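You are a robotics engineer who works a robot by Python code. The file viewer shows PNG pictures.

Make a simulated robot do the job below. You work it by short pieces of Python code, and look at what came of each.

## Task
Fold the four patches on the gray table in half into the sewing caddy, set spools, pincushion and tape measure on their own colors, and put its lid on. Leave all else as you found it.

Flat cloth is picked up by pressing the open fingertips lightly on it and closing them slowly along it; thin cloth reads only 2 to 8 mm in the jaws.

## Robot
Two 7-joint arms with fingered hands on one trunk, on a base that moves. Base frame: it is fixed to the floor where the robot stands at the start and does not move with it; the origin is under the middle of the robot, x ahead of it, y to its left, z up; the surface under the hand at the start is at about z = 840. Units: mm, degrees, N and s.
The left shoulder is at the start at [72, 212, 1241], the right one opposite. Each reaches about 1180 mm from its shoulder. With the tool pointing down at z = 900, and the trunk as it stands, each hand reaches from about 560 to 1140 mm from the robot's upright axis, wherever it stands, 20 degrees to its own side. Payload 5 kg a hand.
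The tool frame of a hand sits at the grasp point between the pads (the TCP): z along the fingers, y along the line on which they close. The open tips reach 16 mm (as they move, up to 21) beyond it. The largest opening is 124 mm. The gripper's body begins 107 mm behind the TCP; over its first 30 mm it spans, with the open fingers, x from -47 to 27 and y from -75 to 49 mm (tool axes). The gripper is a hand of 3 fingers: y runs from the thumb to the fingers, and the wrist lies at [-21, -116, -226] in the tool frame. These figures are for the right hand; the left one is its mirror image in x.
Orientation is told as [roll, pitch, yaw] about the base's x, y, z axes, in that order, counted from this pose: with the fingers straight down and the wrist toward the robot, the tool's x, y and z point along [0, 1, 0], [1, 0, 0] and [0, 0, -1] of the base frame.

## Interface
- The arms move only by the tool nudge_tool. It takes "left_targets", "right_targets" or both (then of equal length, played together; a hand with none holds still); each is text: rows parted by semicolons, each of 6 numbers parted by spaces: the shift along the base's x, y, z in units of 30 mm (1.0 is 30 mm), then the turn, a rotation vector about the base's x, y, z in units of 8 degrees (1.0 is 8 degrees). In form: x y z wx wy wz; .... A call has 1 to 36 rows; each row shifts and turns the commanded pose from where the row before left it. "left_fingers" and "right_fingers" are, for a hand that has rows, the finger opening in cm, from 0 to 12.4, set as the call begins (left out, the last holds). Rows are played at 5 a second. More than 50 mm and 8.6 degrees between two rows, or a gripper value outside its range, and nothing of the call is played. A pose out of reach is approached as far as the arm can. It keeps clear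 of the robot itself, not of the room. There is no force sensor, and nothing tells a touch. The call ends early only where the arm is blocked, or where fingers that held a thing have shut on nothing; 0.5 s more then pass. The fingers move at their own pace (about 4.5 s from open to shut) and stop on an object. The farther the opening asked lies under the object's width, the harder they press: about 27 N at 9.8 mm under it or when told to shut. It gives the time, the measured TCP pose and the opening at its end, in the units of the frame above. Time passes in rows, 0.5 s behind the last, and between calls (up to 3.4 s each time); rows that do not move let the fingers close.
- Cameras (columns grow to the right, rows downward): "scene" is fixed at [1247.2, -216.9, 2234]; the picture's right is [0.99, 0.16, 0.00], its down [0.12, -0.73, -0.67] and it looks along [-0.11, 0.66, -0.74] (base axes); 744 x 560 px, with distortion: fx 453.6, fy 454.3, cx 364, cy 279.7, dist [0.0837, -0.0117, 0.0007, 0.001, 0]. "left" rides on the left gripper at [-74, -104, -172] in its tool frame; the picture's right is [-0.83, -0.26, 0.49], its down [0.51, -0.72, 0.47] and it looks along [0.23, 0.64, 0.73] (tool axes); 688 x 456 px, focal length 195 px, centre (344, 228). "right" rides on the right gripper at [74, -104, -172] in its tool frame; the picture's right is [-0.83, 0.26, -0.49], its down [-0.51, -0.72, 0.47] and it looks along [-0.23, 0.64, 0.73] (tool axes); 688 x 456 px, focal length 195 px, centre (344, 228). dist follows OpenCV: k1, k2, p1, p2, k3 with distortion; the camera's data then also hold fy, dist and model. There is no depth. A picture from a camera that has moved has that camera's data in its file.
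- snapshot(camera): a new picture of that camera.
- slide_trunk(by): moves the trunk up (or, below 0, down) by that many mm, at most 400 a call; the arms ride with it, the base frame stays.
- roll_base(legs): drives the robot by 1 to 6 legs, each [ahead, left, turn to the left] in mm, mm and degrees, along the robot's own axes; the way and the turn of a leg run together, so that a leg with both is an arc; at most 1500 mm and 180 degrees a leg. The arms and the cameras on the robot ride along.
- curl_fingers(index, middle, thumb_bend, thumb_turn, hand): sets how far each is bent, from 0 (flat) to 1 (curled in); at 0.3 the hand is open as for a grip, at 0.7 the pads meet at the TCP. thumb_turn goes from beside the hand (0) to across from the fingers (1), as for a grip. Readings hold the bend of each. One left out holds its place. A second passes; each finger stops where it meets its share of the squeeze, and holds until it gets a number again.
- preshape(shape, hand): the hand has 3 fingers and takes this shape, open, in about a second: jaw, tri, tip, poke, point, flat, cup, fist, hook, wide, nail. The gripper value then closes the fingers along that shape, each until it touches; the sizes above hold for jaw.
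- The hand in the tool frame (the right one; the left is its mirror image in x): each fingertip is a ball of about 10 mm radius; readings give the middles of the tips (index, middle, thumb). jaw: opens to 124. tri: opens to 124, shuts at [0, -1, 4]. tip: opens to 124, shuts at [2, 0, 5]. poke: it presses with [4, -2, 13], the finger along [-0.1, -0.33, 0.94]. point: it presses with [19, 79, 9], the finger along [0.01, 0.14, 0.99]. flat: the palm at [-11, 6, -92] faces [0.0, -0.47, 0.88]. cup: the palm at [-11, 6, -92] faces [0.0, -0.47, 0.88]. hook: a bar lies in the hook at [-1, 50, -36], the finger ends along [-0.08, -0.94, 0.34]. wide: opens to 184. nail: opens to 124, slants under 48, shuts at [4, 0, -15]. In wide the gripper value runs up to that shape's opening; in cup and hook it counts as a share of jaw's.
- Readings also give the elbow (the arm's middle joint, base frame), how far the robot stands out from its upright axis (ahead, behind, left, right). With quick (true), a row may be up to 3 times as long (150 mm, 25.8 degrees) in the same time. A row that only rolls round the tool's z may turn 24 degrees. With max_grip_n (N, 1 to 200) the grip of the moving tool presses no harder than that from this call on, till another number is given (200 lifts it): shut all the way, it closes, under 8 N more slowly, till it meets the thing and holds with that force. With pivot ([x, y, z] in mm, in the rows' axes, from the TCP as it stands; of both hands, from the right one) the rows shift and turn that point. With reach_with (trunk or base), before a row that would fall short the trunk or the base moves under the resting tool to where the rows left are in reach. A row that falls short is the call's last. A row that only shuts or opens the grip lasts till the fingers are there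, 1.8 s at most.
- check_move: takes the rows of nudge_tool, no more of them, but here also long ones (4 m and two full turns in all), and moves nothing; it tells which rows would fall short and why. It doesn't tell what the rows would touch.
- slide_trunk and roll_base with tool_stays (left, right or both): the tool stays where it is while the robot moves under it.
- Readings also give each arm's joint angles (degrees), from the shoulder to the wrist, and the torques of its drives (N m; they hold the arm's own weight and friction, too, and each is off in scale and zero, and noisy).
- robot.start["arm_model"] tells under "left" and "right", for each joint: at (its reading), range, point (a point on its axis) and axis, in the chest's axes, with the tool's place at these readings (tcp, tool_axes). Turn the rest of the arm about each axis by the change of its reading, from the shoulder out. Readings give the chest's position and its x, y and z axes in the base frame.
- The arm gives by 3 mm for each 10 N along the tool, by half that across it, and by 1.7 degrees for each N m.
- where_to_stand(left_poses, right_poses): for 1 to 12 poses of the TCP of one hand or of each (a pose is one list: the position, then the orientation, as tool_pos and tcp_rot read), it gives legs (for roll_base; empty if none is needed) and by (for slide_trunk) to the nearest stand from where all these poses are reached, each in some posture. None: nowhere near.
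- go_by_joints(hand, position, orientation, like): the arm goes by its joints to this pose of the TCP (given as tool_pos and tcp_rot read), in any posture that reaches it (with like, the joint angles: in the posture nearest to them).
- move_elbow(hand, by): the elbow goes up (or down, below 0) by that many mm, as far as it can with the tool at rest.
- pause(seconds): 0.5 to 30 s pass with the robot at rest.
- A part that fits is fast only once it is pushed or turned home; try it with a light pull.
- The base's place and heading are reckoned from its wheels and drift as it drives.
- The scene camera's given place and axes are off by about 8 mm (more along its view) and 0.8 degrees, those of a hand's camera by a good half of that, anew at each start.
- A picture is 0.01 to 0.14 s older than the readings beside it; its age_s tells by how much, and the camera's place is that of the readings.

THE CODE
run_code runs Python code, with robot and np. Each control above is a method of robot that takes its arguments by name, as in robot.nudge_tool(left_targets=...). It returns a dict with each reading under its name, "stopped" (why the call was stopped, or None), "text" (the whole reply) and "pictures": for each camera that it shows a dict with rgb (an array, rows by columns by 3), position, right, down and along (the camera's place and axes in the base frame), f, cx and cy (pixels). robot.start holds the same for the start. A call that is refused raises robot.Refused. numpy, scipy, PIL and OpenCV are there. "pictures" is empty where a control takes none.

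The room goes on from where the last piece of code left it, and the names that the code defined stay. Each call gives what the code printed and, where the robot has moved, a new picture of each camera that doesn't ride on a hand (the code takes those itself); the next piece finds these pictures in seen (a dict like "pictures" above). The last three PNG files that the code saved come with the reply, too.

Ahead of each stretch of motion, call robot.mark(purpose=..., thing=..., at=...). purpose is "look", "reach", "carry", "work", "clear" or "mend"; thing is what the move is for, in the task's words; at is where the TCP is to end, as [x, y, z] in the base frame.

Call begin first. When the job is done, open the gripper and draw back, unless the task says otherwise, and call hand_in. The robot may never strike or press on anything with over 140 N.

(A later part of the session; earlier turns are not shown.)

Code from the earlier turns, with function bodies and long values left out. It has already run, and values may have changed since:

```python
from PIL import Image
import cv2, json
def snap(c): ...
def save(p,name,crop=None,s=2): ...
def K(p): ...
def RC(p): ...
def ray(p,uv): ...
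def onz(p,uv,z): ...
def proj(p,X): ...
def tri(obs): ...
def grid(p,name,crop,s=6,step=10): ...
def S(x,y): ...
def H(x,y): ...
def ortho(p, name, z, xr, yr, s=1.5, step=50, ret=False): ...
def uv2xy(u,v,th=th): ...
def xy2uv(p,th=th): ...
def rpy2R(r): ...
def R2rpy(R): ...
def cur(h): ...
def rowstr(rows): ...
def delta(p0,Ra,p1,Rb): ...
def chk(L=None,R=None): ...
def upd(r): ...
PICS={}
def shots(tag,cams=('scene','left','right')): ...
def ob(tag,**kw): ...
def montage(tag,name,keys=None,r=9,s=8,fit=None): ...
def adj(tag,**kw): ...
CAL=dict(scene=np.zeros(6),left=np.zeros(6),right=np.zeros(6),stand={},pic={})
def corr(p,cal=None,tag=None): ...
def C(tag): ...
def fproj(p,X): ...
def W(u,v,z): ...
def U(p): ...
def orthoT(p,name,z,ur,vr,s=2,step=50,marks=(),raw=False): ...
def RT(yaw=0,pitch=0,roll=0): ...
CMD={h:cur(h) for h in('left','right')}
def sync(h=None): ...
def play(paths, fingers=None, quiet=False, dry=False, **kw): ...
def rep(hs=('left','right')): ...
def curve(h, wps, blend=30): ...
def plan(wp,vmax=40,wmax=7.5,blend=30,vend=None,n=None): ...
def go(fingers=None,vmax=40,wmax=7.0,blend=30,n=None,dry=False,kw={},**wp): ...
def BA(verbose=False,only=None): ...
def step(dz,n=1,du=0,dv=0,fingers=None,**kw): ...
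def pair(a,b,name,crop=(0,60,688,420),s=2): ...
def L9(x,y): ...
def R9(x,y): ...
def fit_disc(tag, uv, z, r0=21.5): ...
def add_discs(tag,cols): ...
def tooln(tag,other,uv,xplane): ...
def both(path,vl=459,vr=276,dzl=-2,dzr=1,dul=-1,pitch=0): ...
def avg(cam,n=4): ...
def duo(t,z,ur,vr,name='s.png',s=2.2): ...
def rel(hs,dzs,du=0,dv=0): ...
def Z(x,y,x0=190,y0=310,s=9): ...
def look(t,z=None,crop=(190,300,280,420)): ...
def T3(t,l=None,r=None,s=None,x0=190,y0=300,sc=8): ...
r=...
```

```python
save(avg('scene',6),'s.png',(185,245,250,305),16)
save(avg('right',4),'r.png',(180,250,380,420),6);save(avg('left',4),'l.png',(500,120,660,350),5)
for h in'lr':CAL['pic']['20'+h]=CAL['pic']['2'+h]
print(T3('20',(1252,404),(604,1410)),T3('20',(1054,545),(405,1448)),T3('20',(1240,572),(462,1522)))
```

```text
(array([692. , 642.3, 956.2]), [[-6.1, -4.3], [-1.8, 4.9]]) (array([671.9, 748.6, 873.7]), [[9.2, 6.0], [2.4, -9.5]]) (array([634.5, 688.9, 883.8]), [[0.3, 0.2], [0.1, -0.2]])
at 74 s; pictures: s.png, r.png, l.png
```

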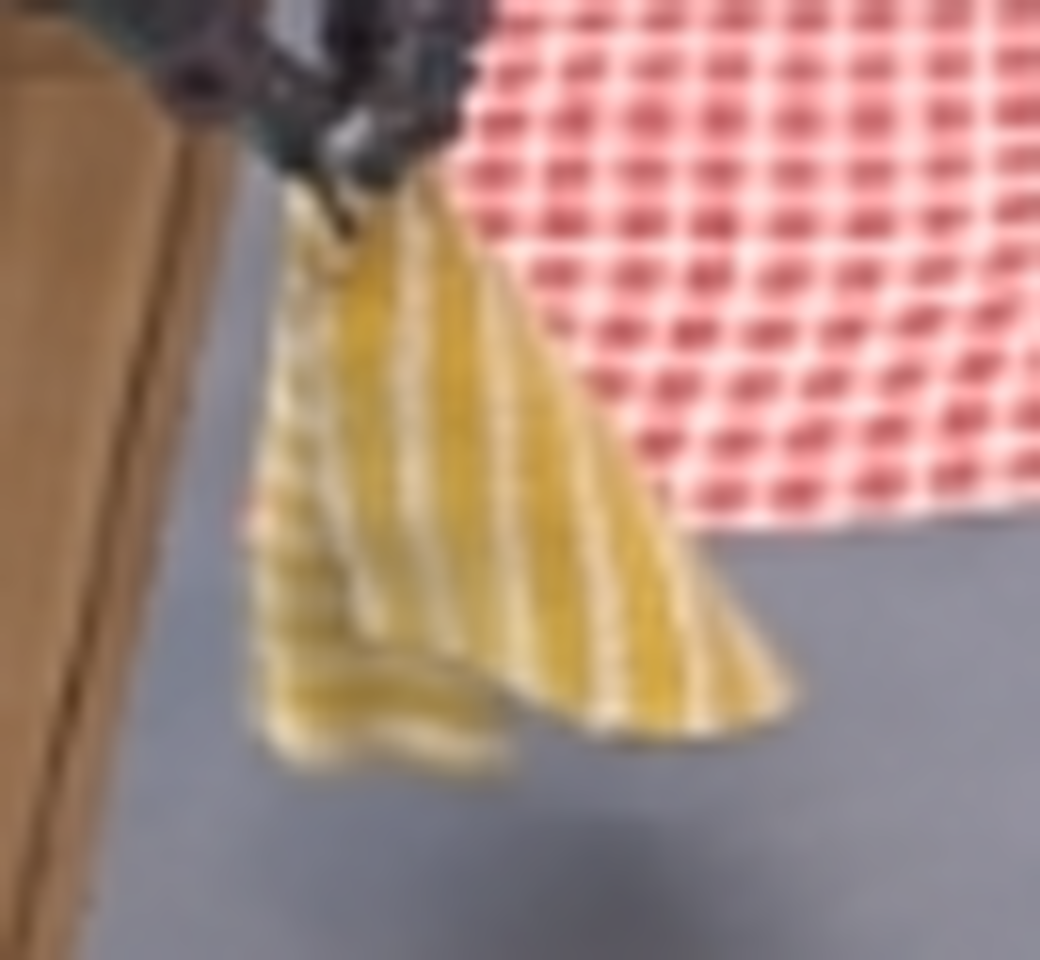

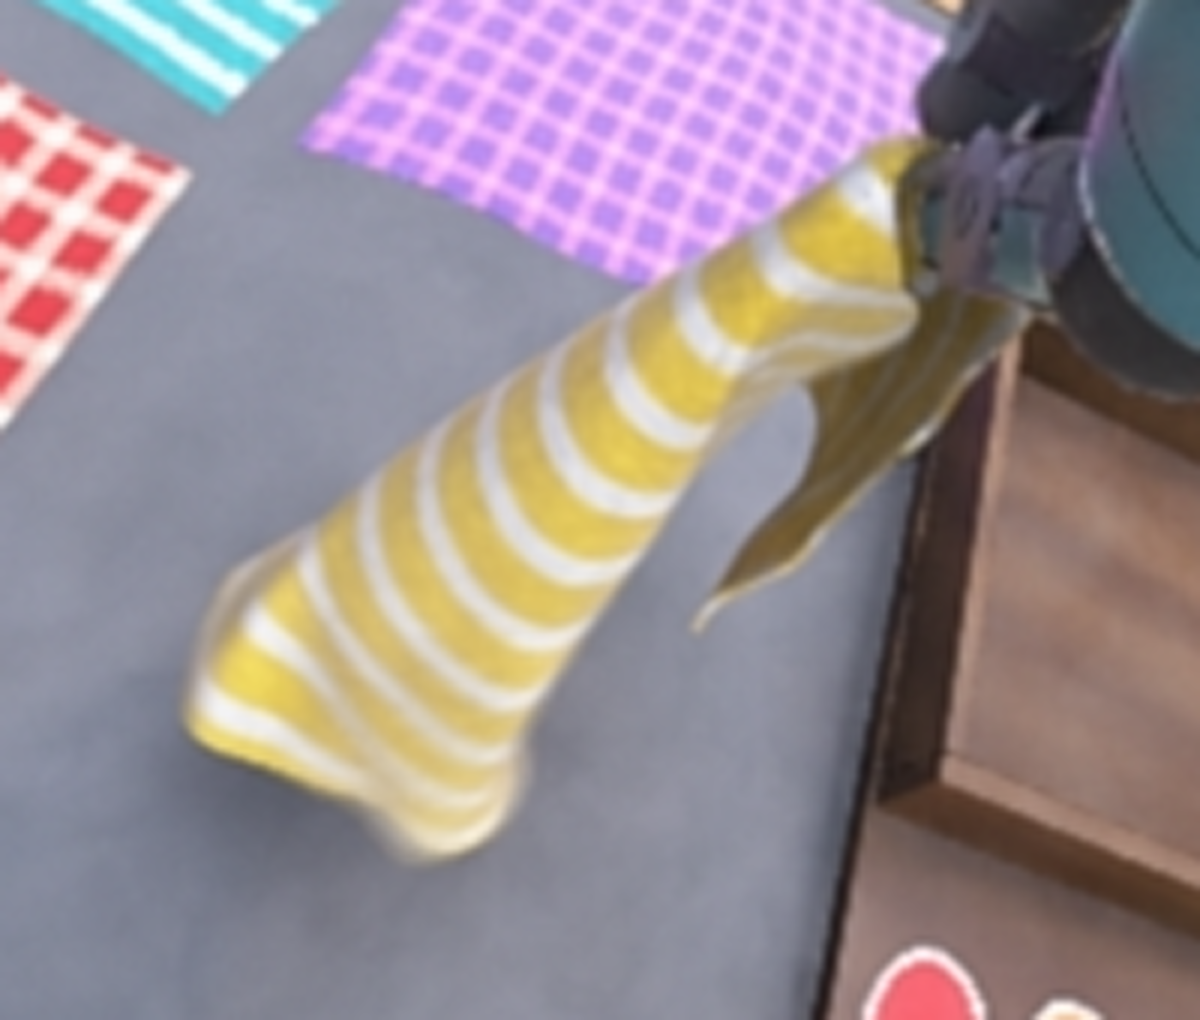

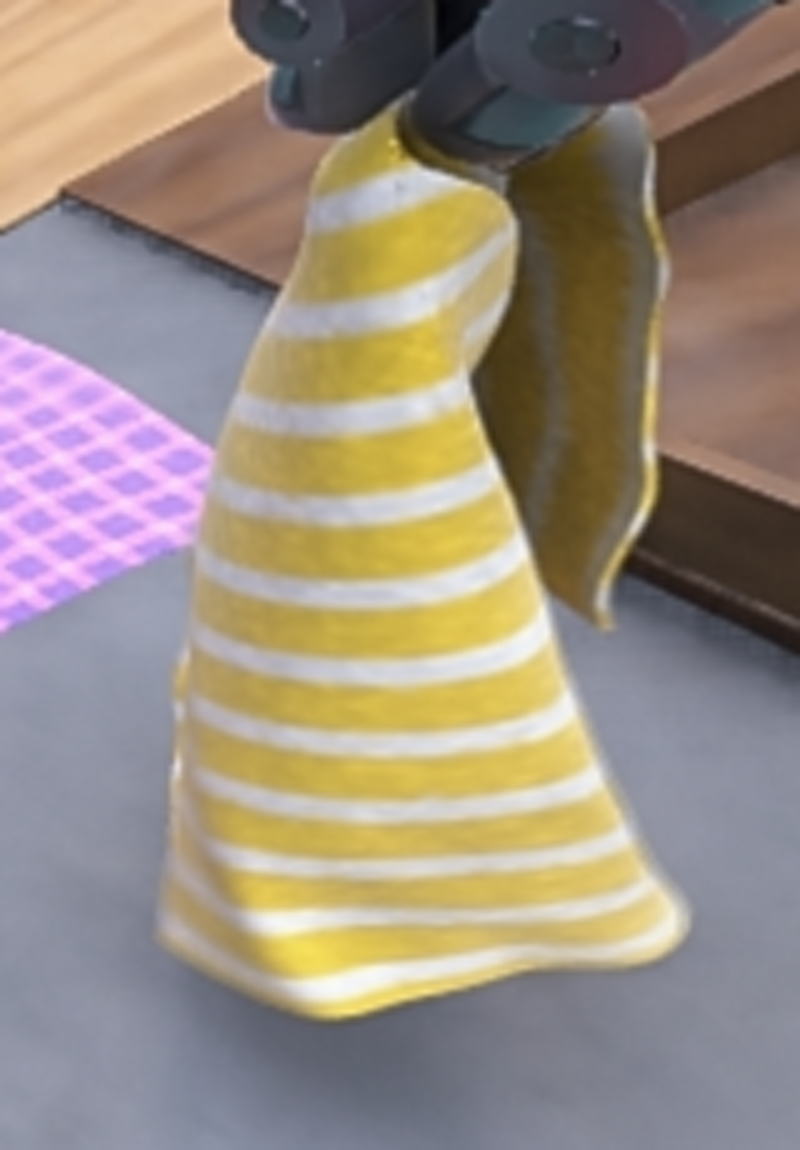

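```python
T=[]
for i in range(6):
    p=snap('scene');T.append(cv2.resize(p['rgb'][250:300,193:243].astype(np.uint8),None,fx=9,fy=9,interpolation=cv2.INTER_CUBIC))
Image.fromarray(np.vstack([np.hstack(T[:3]),np.hstack(T[3:])])).save('s.png')
T=[]
for i in range(4):
    p=snap('right');T.append(cv2.resize(p['rgb'][260:420,180:360].astype(np.uint8),None,fx=4,fy=4,interpolation=cv2.INTER_CUBIC))
Image.fromarray(np.vstack([np.hstack(T[:2]),np.hstack(T[2:])])).save('r.png')
```

```text
at 75 s; pictures: s.png, r.png
```

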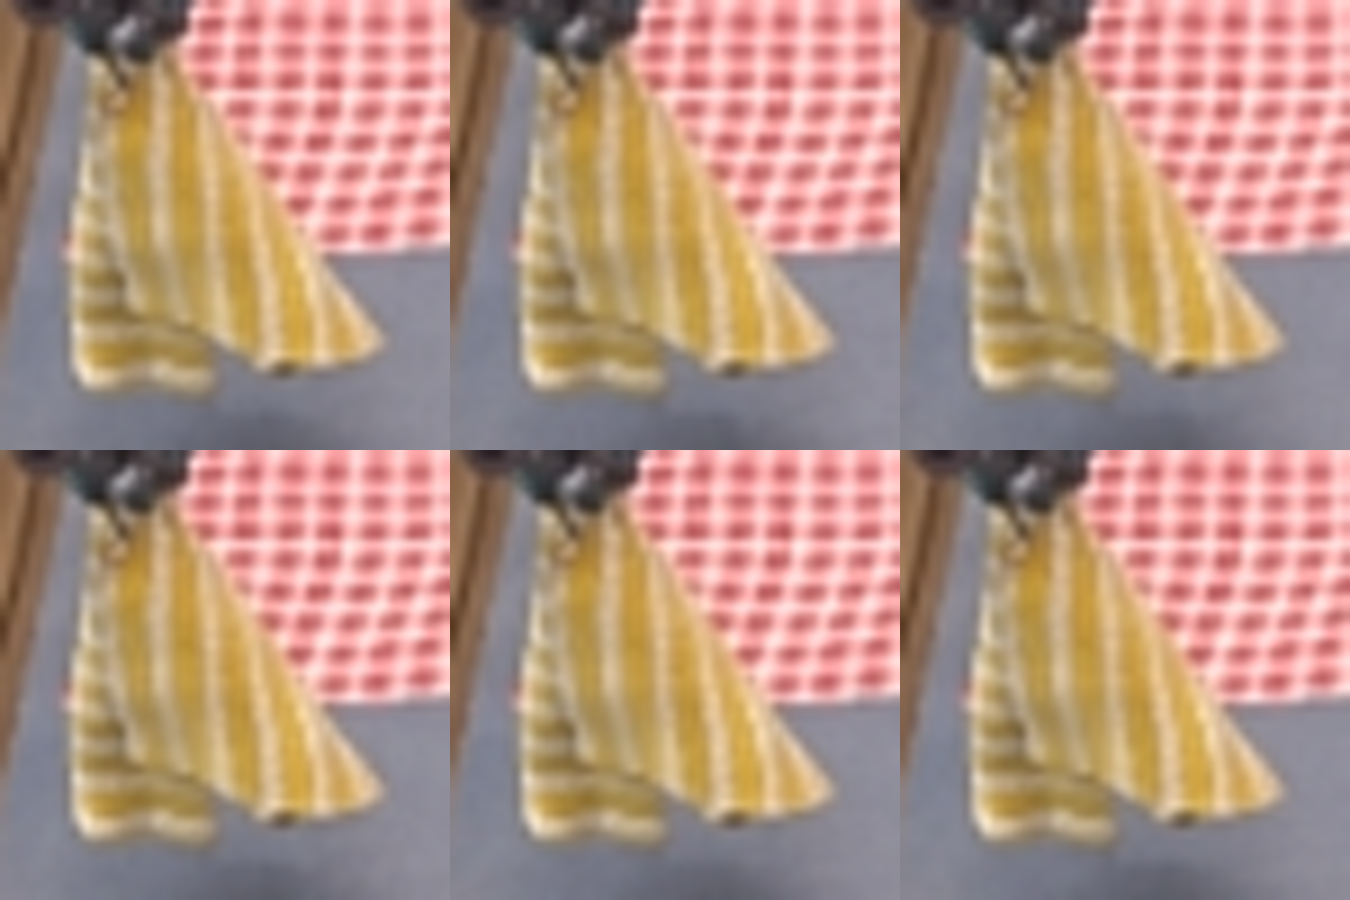

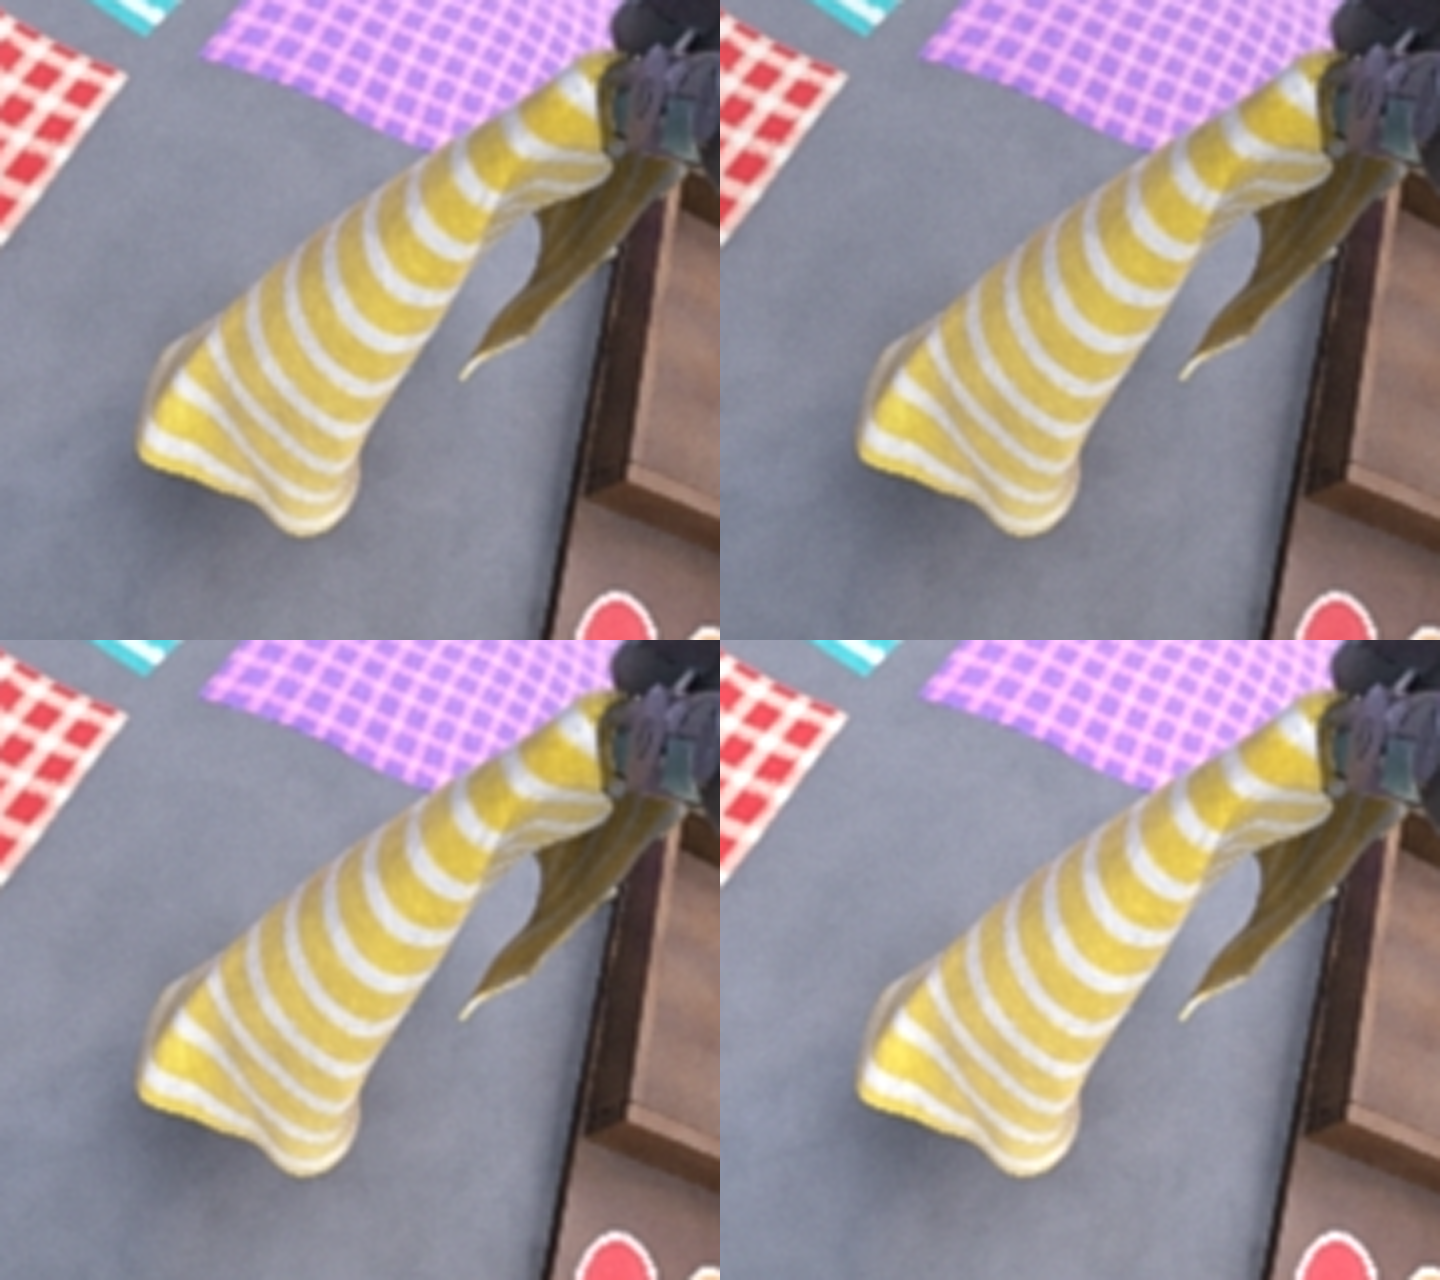

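```python
shots('20')
pin=cur('right')[0]+cur('right')[1]@np.array([3,-10,3])
for nm,uv in(('spot',(193+285/9,250+373/9)),('hem',(193+212/9,250+385/9)),('far',(193+383/9,250+343/9)),('BR',(193+135/9,250+312/9))):
  for z in(825,850,875,900,930,960):
    X=onz(C('20s'),np.array(uv)-.45,z);print(nm,U(X),'d',round(np.linalg.norm(X-pin)),(proj(C('20l'),X)[0]-[0,40])*2,(proj(C('20r'),X)[0]-[0,40])*2+[0,800])
```

```text
spot [707.8 723.6 825. ] d 287 [1065.4  526.4] [ 458.7 1409.6]
spot [715.6 701.6 850. ] d 260 [1085.4  493.3] [ 495.5 1400.5]
spot [723.5 679.7 875. ] d 233 [1107.1  457.4] [ 532.8 1391.3]
spot [731.4 657.8 900. ] d 209 [1130.7  418.3] [ 570.5 1381.9]
spot [740.9 631.5 930. ] d 185 [1161.9  366.6] [ 616.5 1370.5]
spot [750.3 605.2 960. ] d 167 [1196.7  308.8] [ 663.3 1358.9]
hem [676.6 719.4 825. ] d 289 [1107.3  560.4] [ 440.1 1452.6]
hem [685.1 697.5 850. ] d 260 [1130.1  525.1] [ 479.9 1442.3]
hem [693.5 675.7 875. ] d 233 [1154.9  486.8] [ 520.2 1431.9]
hem [702.  653.8 900. ] d 209 [1181.9  444.8] [ 560.9 1421.3]
hem [712.1 627.6 930. ] d 183 [1217.9  389.1] [ 610.4 1408.5]
hem [722.2 601.4 960. ] d 164 [1258.4  326.4] [ 660.6 1395.4]
far [749.1 737.5 825. ] d 293 [1009.7  492.7] [ 471.2 1357.5]
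far [756.3 715.4 850. ] d 265 [1026.5  462.3] [ 504.9 1349.6]
far [763.4 693.2 875. ] d 240 [1044.7  429.5] [ 539.  1341.7]
far [770.5 671.  900. ] d 216 [1064.4  394. ] [ 573.7 1333.6]
far [779.1 644.4 930. ] d 193 [1090.2  347.3] [ 616.1 1323.8]
far [787.7 617.8 960. ] d 175 [1118.9  295.5] [ 659.2 1313.7]
BR [637.3 766.1 825. ] d 307 [1089.8  638.2] [ 337.8 1493.9]
BR [646.5 743.4 850. ] d 275 [1113.8  602.4] [ 385.1 1481.4]
BR [655.6 720.8 875. ] d 244 [1140.   563.2] [ 432.9 1468.8]
BR [664.7 698.1 900. ] d 214 [1168.8  520.2] [ 481.  1456.2]
BR [675.7 670.9 930. ] d 181 [1207.2  462.8] [ 539.3 1440.8]
BR [686.7 643.7 960. ] d 152 [1250.6  397.8] [ 598.1 1425.3]
at 75 s; pictures: none, as the robot has not moved
```

```python
robot.mark(purpose='mend',thing='yellow patch',at=W(622,592,900).tolist())
r=go(right=[(W(800,742,1098),RT(-15,-15)),(W(715,700,1045),RT(-22,-12)),(W(655,640,975),RT(-22,-8)),(W(622,592,900),RT(-20,-4))],
     left=[(W(705,960,1090),RT(0,-15)),(W(700,950,1040),RT(0,-10)),(W(700,930,990),RT(0,-5)),(W(700,900,950),RT(0,0))],vmax=22,blend=40)
def look2(t,crop=(170,250,290,350),z=801,ur=(540,880),vr=(500,880)):
    shots(t);pair(t+'l',t+'r','l.png',crop=(0,40,688,440));save(PICS[t+'s'],'r.png',crop,8)
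    for h in'lr':CAL['pic'].setdefault(t+h,CAL['pic']['2'+h])
    duo(t,z,ur,vr,s=1.9)
look2('21')
```

```text
right t 79.6 uvz [622.1 591.5 898.5] err [ 0.1 -0.5 -1.5] rot [0.  0.1 0. ] w 0.0 tips [[7.8, -2.0, 3.1], [-14.4, -3.1, 2.0], [-1.4, -19.1, 2.9]] tipz [895.3 896.3 894.3] 
   tq [34.3, 0.65, 14.99, 3.6, -1.4, -0.08, -0.05] q [97.1, 39.3, -85.6, 126.6, 32.6, -102.5, 101.1]
left t 79.6 uvz [699.6 900.3 948.4] err [-0.4  0.3 -1.6] rot [ 0.2 -0.3  0. ] w 50.0 tips [[-7.6, 35.3, 4.7], [15.9, 34.8, 4.9], [0.4, -35.4, 3.7]] tipz [943.9 943.7 944.5] 
   tq [32.74, 9.55, 12.93, 5.39, -0.9, 0.4, 0.23] q [88.9, 58.3, -64.4, 118.8, 46.6, -77.0, 57.6]
at 80 s; pictures: scene, l.png, r.png, s.png
```

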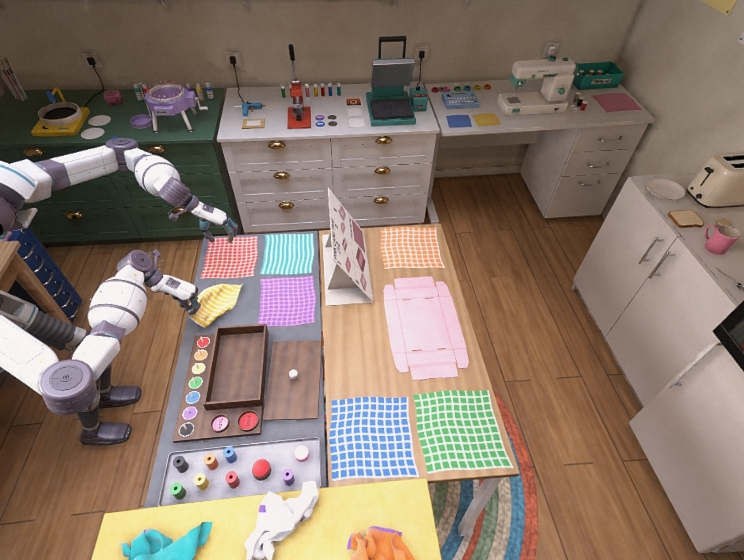

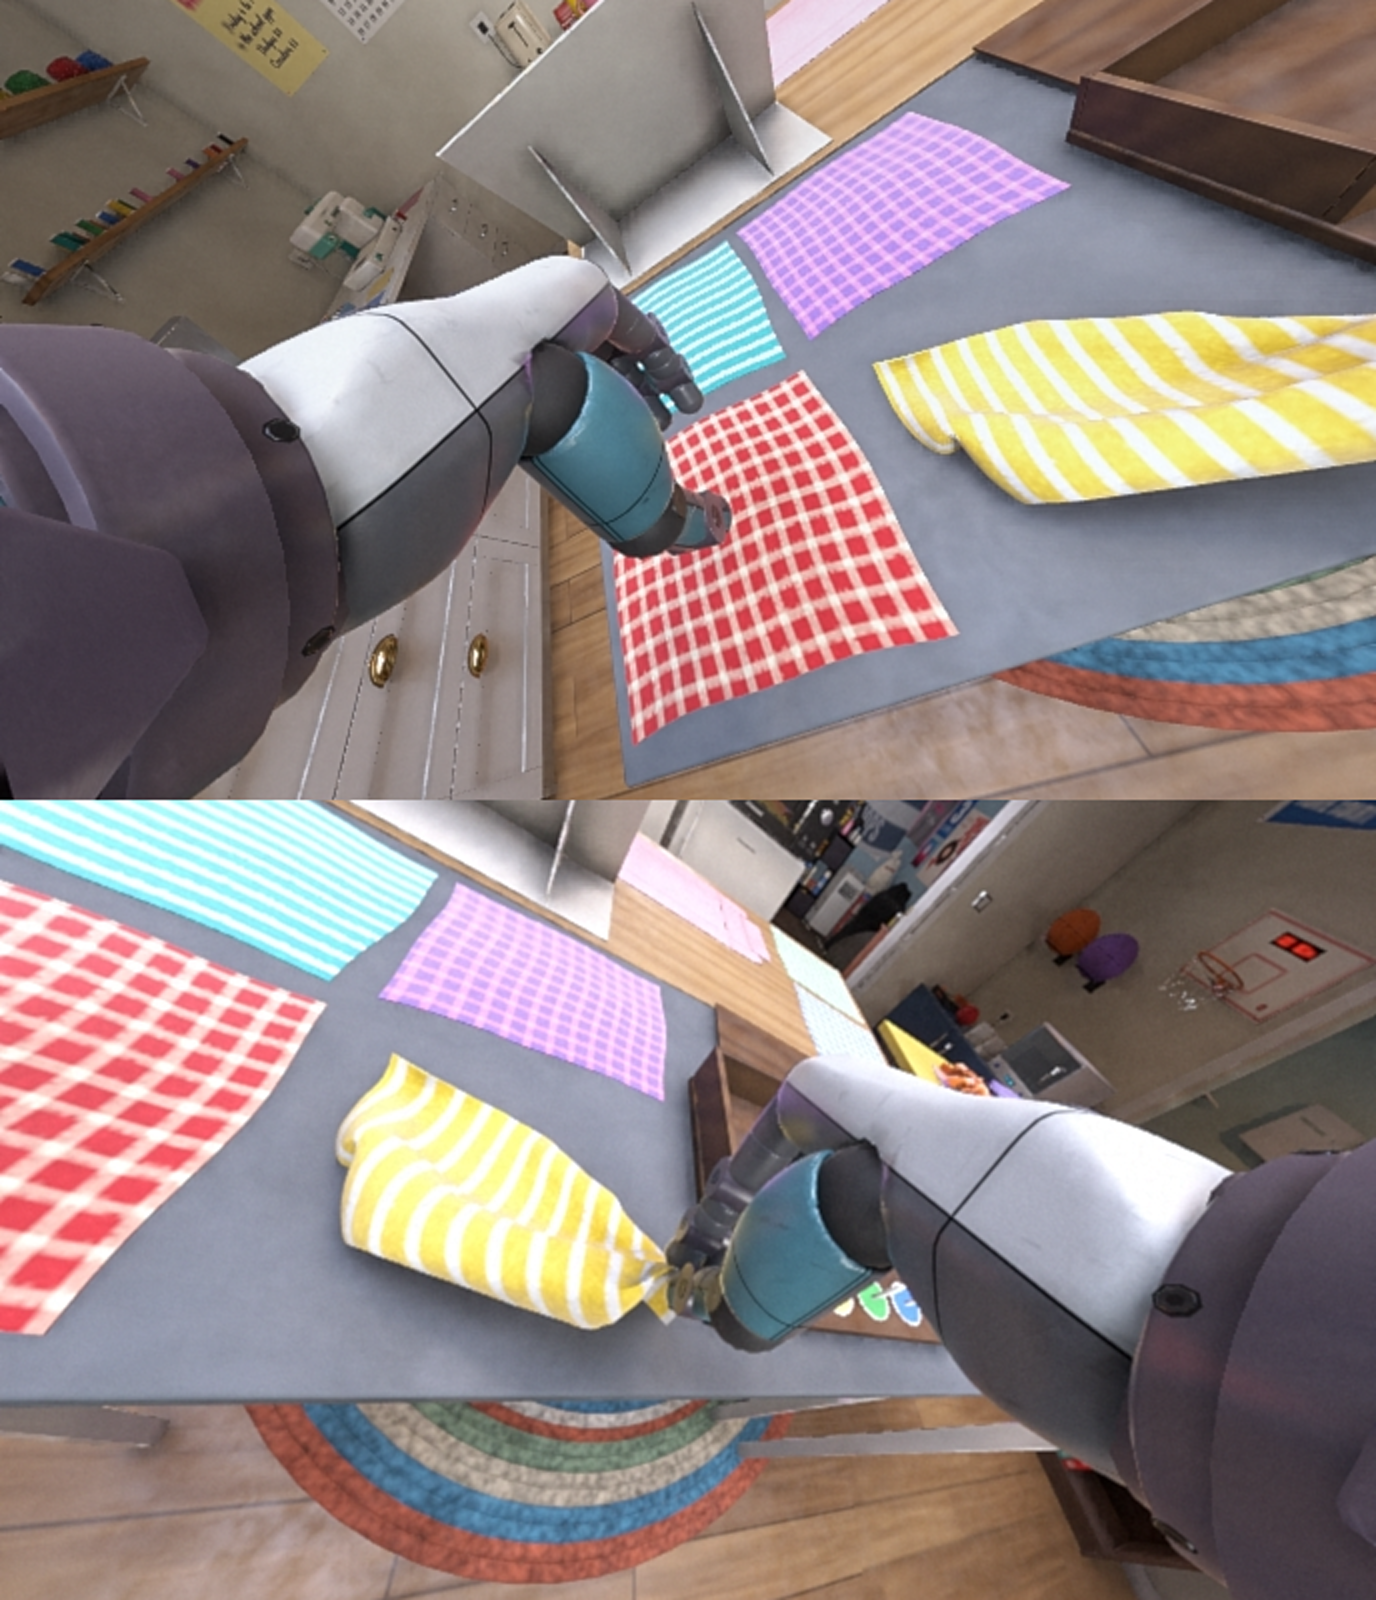

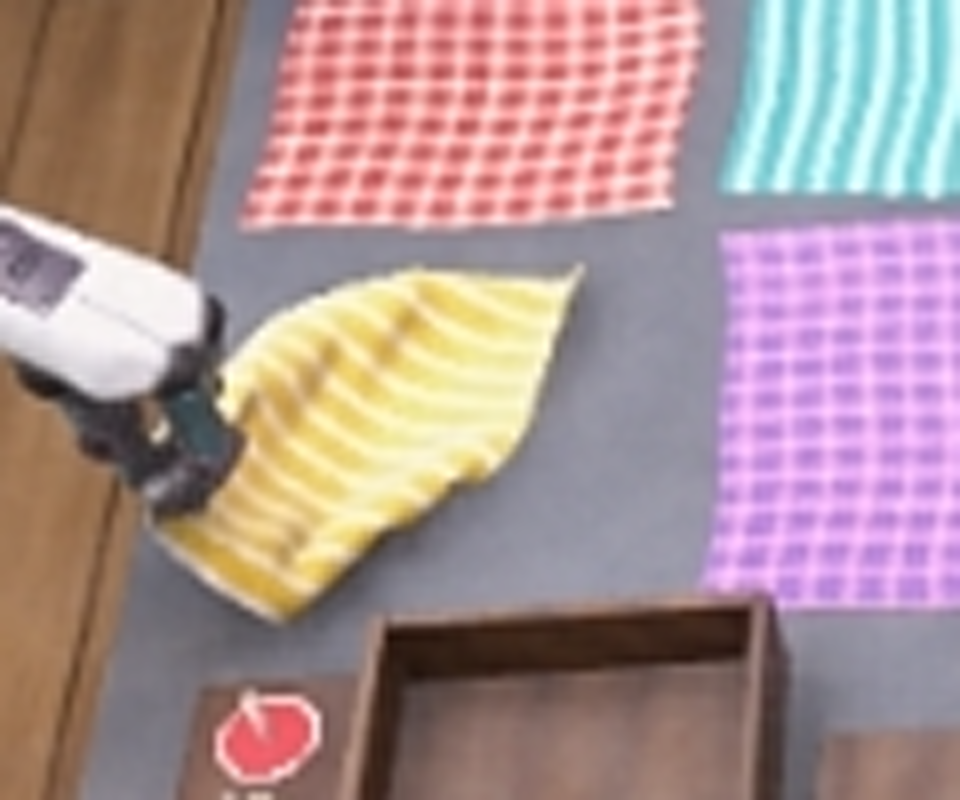

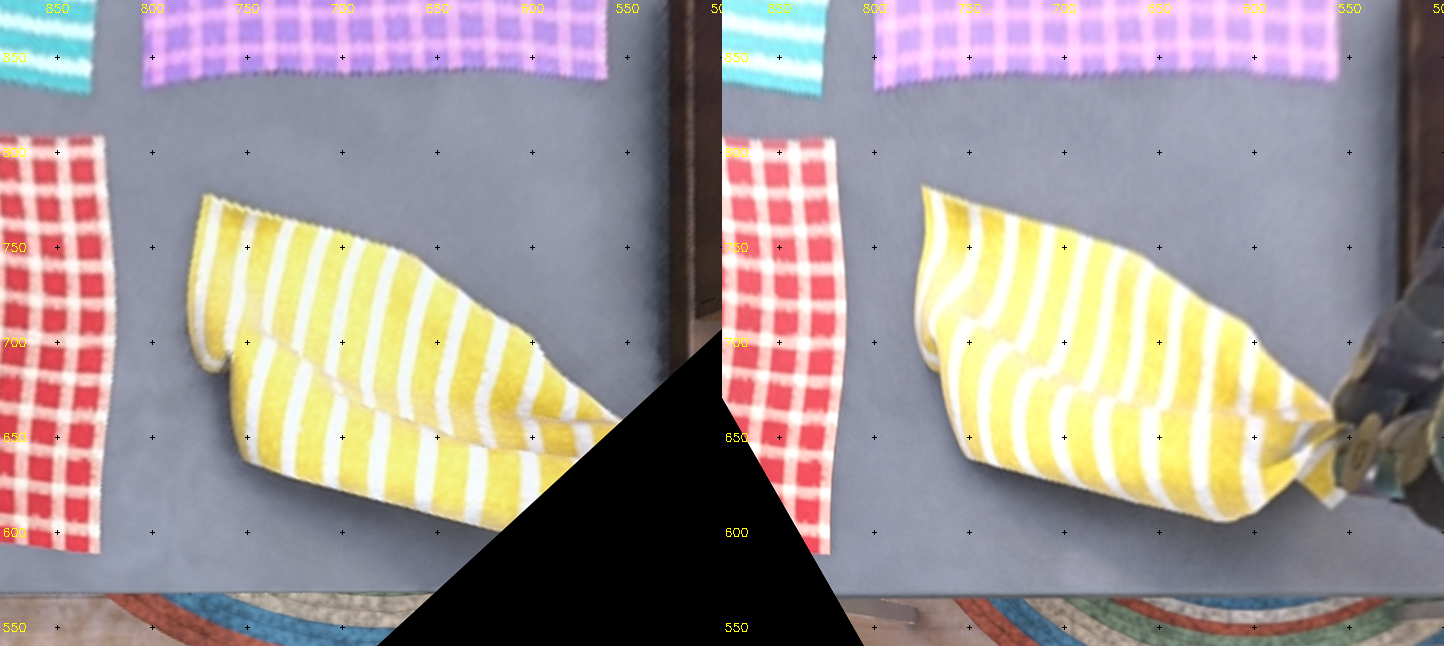

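```python
print('BL',T3('21',(873,364),(393,1053),(583,263),170,250,8))
print('hem near',T3('21',(1030,504),(346,1238)))
print('hem mid',T3('21',(958,437),(358,1160)),T3('21',(948,453),(345,1165)))
save(avg('left',3),'l.png',(420,180,688,320),5);save(avg('right',3),'r.png',(150,150,360,330),6)
```

```text
BL (array([772.1, 773.3, 811.6]), [[0.1, -0.6], [-1.7, -0.8], [-0.1, 0.4]])
hem near (array([637.1, 750.8, 809.4]), [[-0.2, -1.4], [-1.5, 1.2]])
hem mid (array([687.2, 760.2, 809.8]), [[0.1, 1.5], [1.7, -1.3]]) (array([685.8, 768.4, 798.8]), [[-0.0, -0.4], [-0.5, 0.3]])
at 80 s; pictures: l.png, r.png
```

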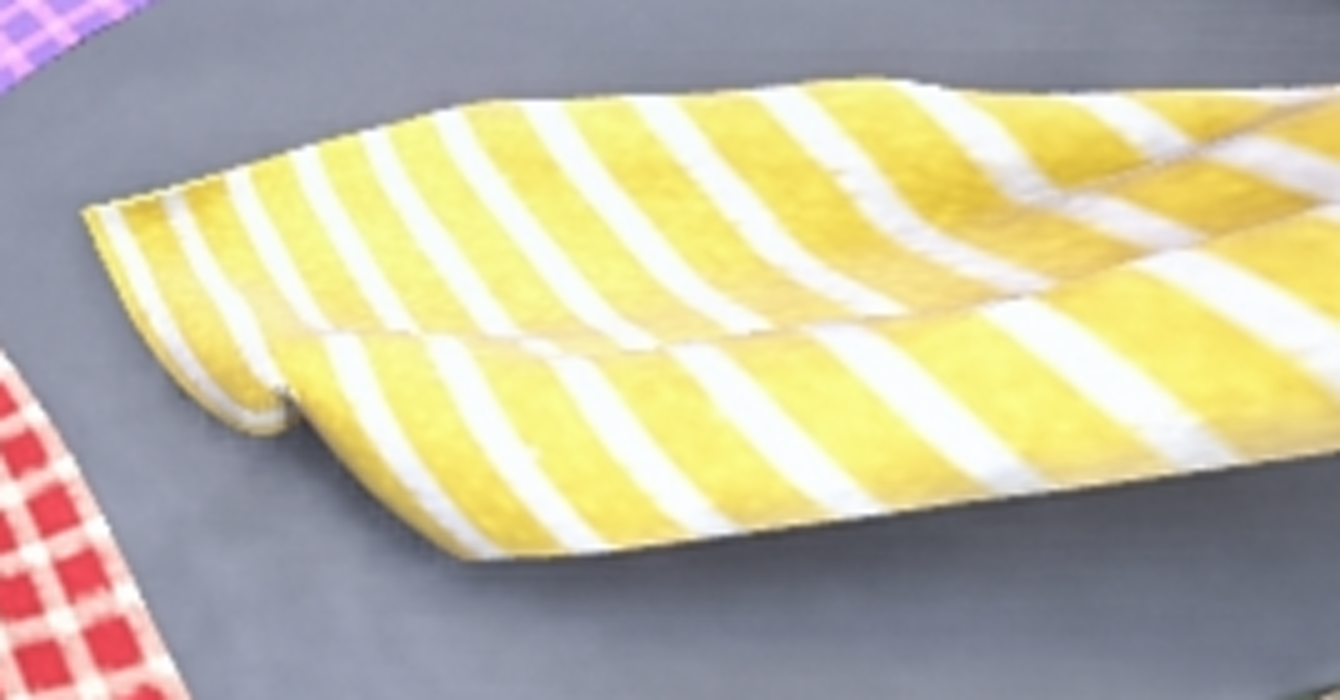

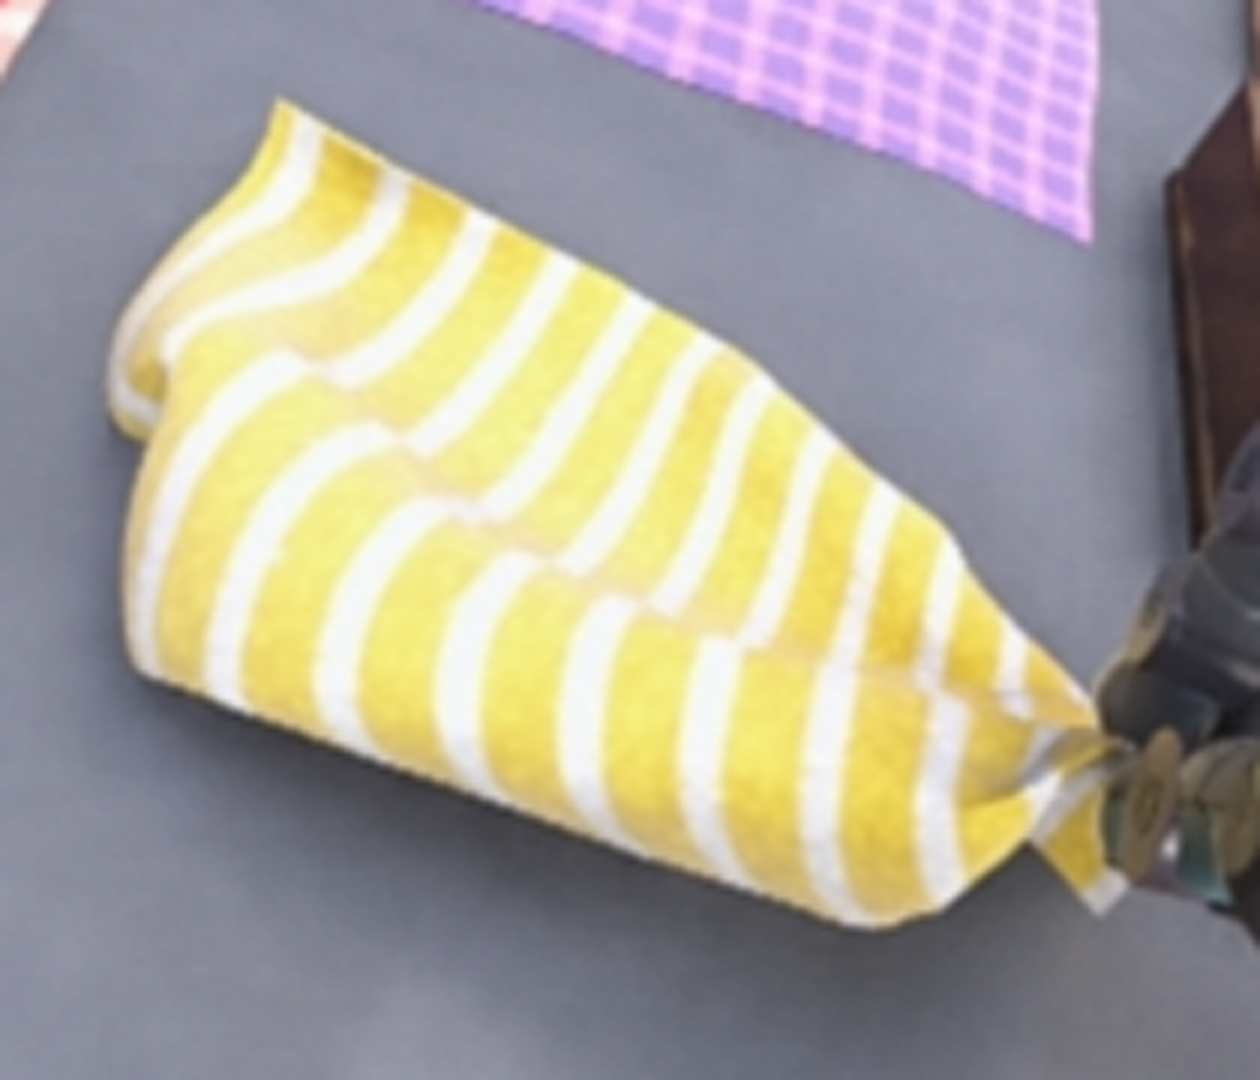

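```python
robot.mark(purpose='mend',thing='yellow patch',at=W(752,566,988).tolist())
r=go(right=[(W(680,590,965),RT(-15,-4)),(W(752,566,988),RT(-8,-4))],vmax=20,blend=40)
look2('22')
```

```text
right t 82.2 uvz [752.1 566.3 986.2] err [ 0.1  0.3 -1.8] rot [-0.   0.1  0.2] w 0.0 tips [[7.8, -2.0, 3.1], [-14.4, -3.1, 2.0], [-1.4, -19.1, 2.9]] tipz [983. 984. 982.] 
   tq [39.27, 0.5, 17.85, 1.1, -1.29, 0.37, 0.05] q [105.0, 41.6, -79.7, 112.4, 42.6, -86.1, 77.1]
at 82 s; pictures: scene, l.png, r.png, s.png
```

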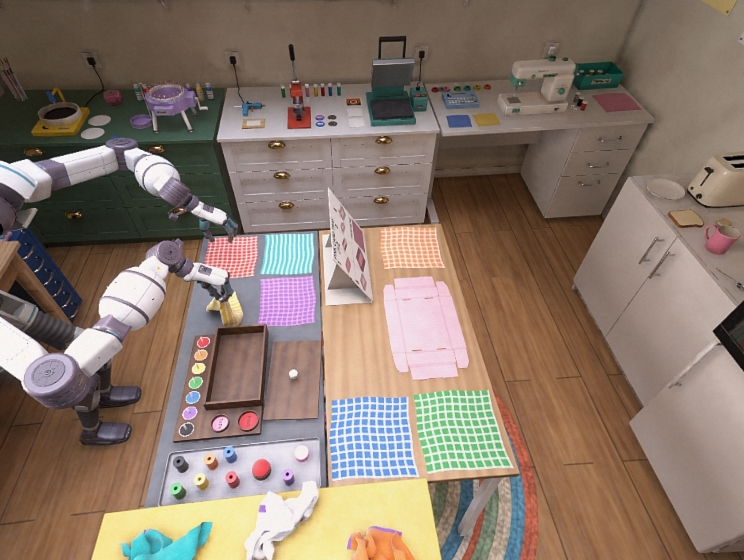

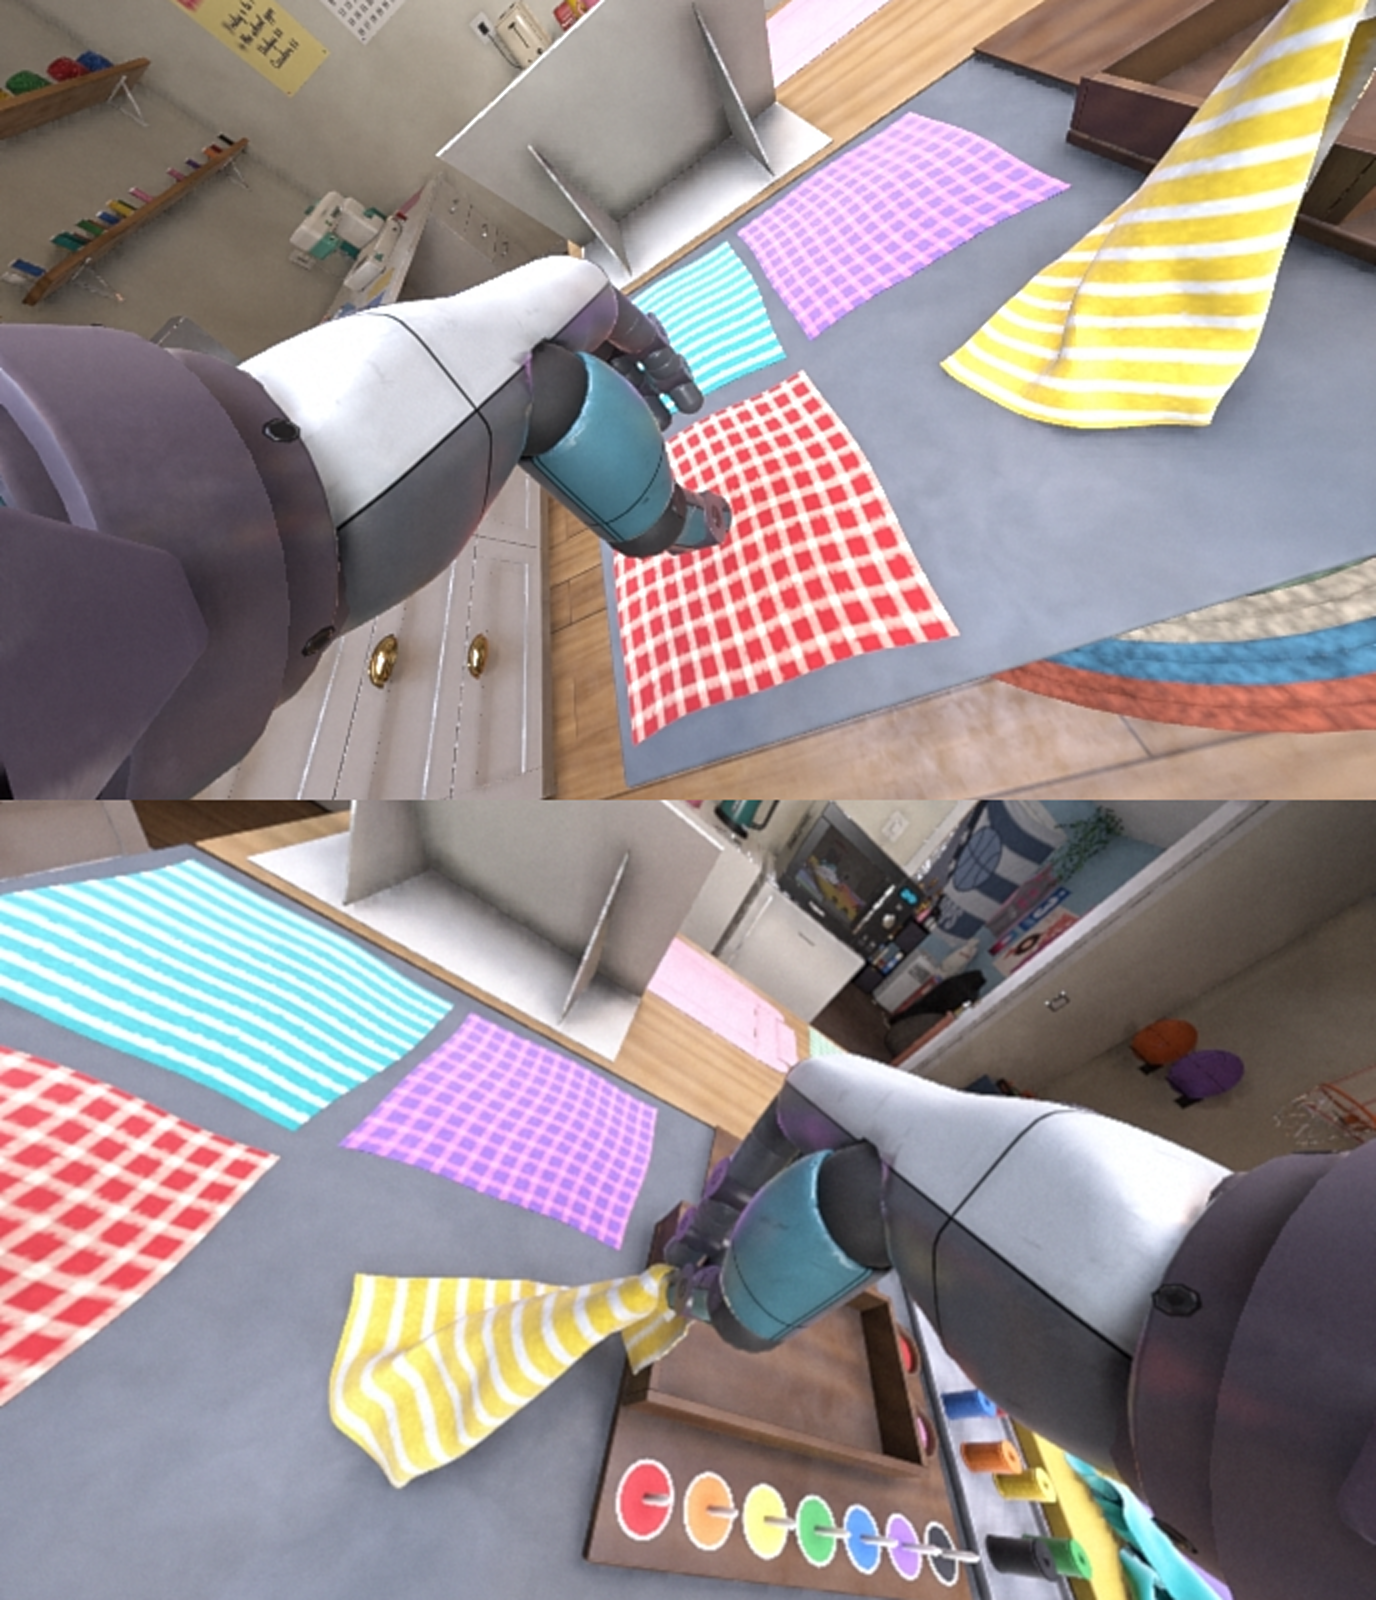

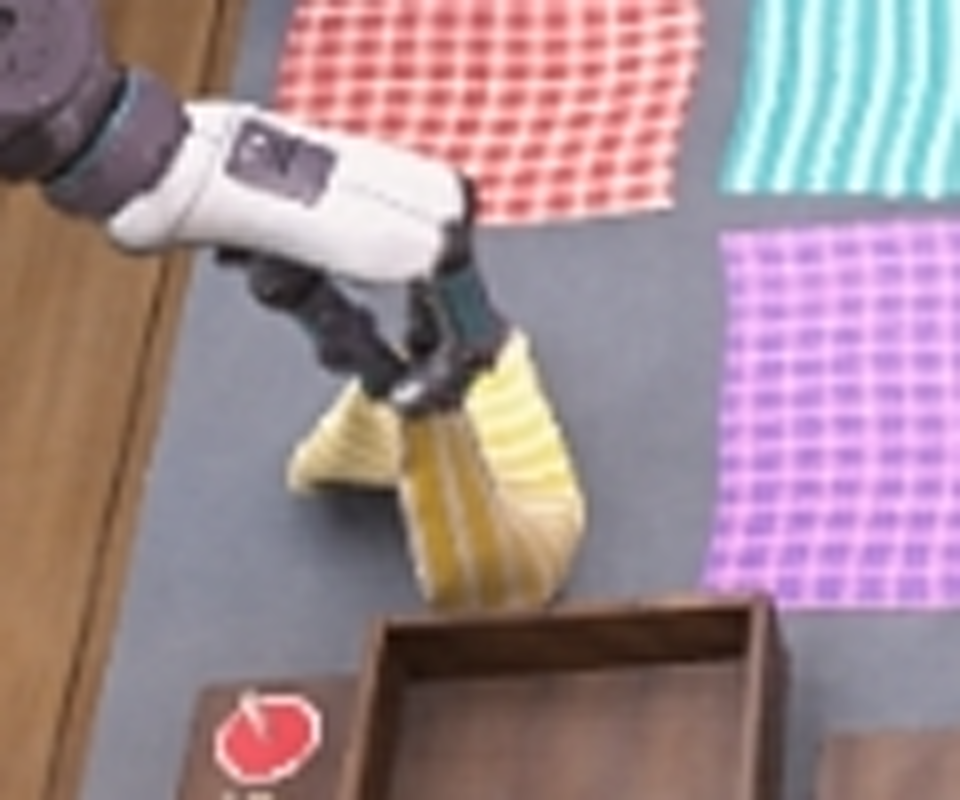

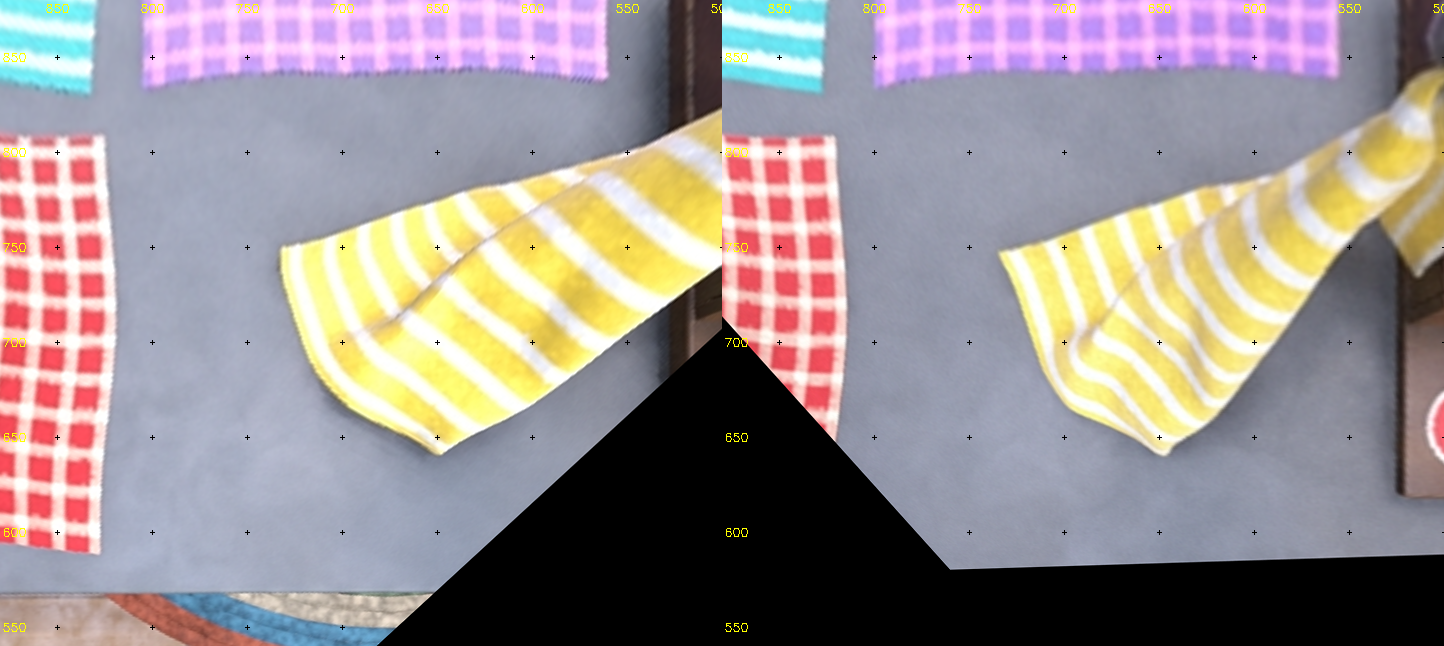

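```python
robot.mark(purpose='mend',thing='yellow patch',at=W(724,701,812).tolist())
Rp=RT(10,-0.5)
r=go(left=[(W(728,735,870),RT(8,0)),(W(724,703,840),Rp),(W(724,700,811.5),Rp)],fingers=dict(left=42),vmax=20,blend=25)
look2('23')
```

```text
left t 85.7 uvz [723.8 699.7 814.1] err [-0.2 -0.3  2.6] rot [-0.3  0.3 -0.2] w 41.3 tips [[-8.6, 31.6, 5.2], [15.6, 31.0, 5.0], [0.6, -31.8, 4.4]] tipz [809.  809.1 809.6] 
   tq [34.76, 1.92, 8.3, 7.35, -0.39, -0.29, 0.14] q [84.1, 32.2, -74.1, 106.3, 26.6, -86.8, 78.2]
at 86 s; pictures: scene, l.png, r.png, s.png
```

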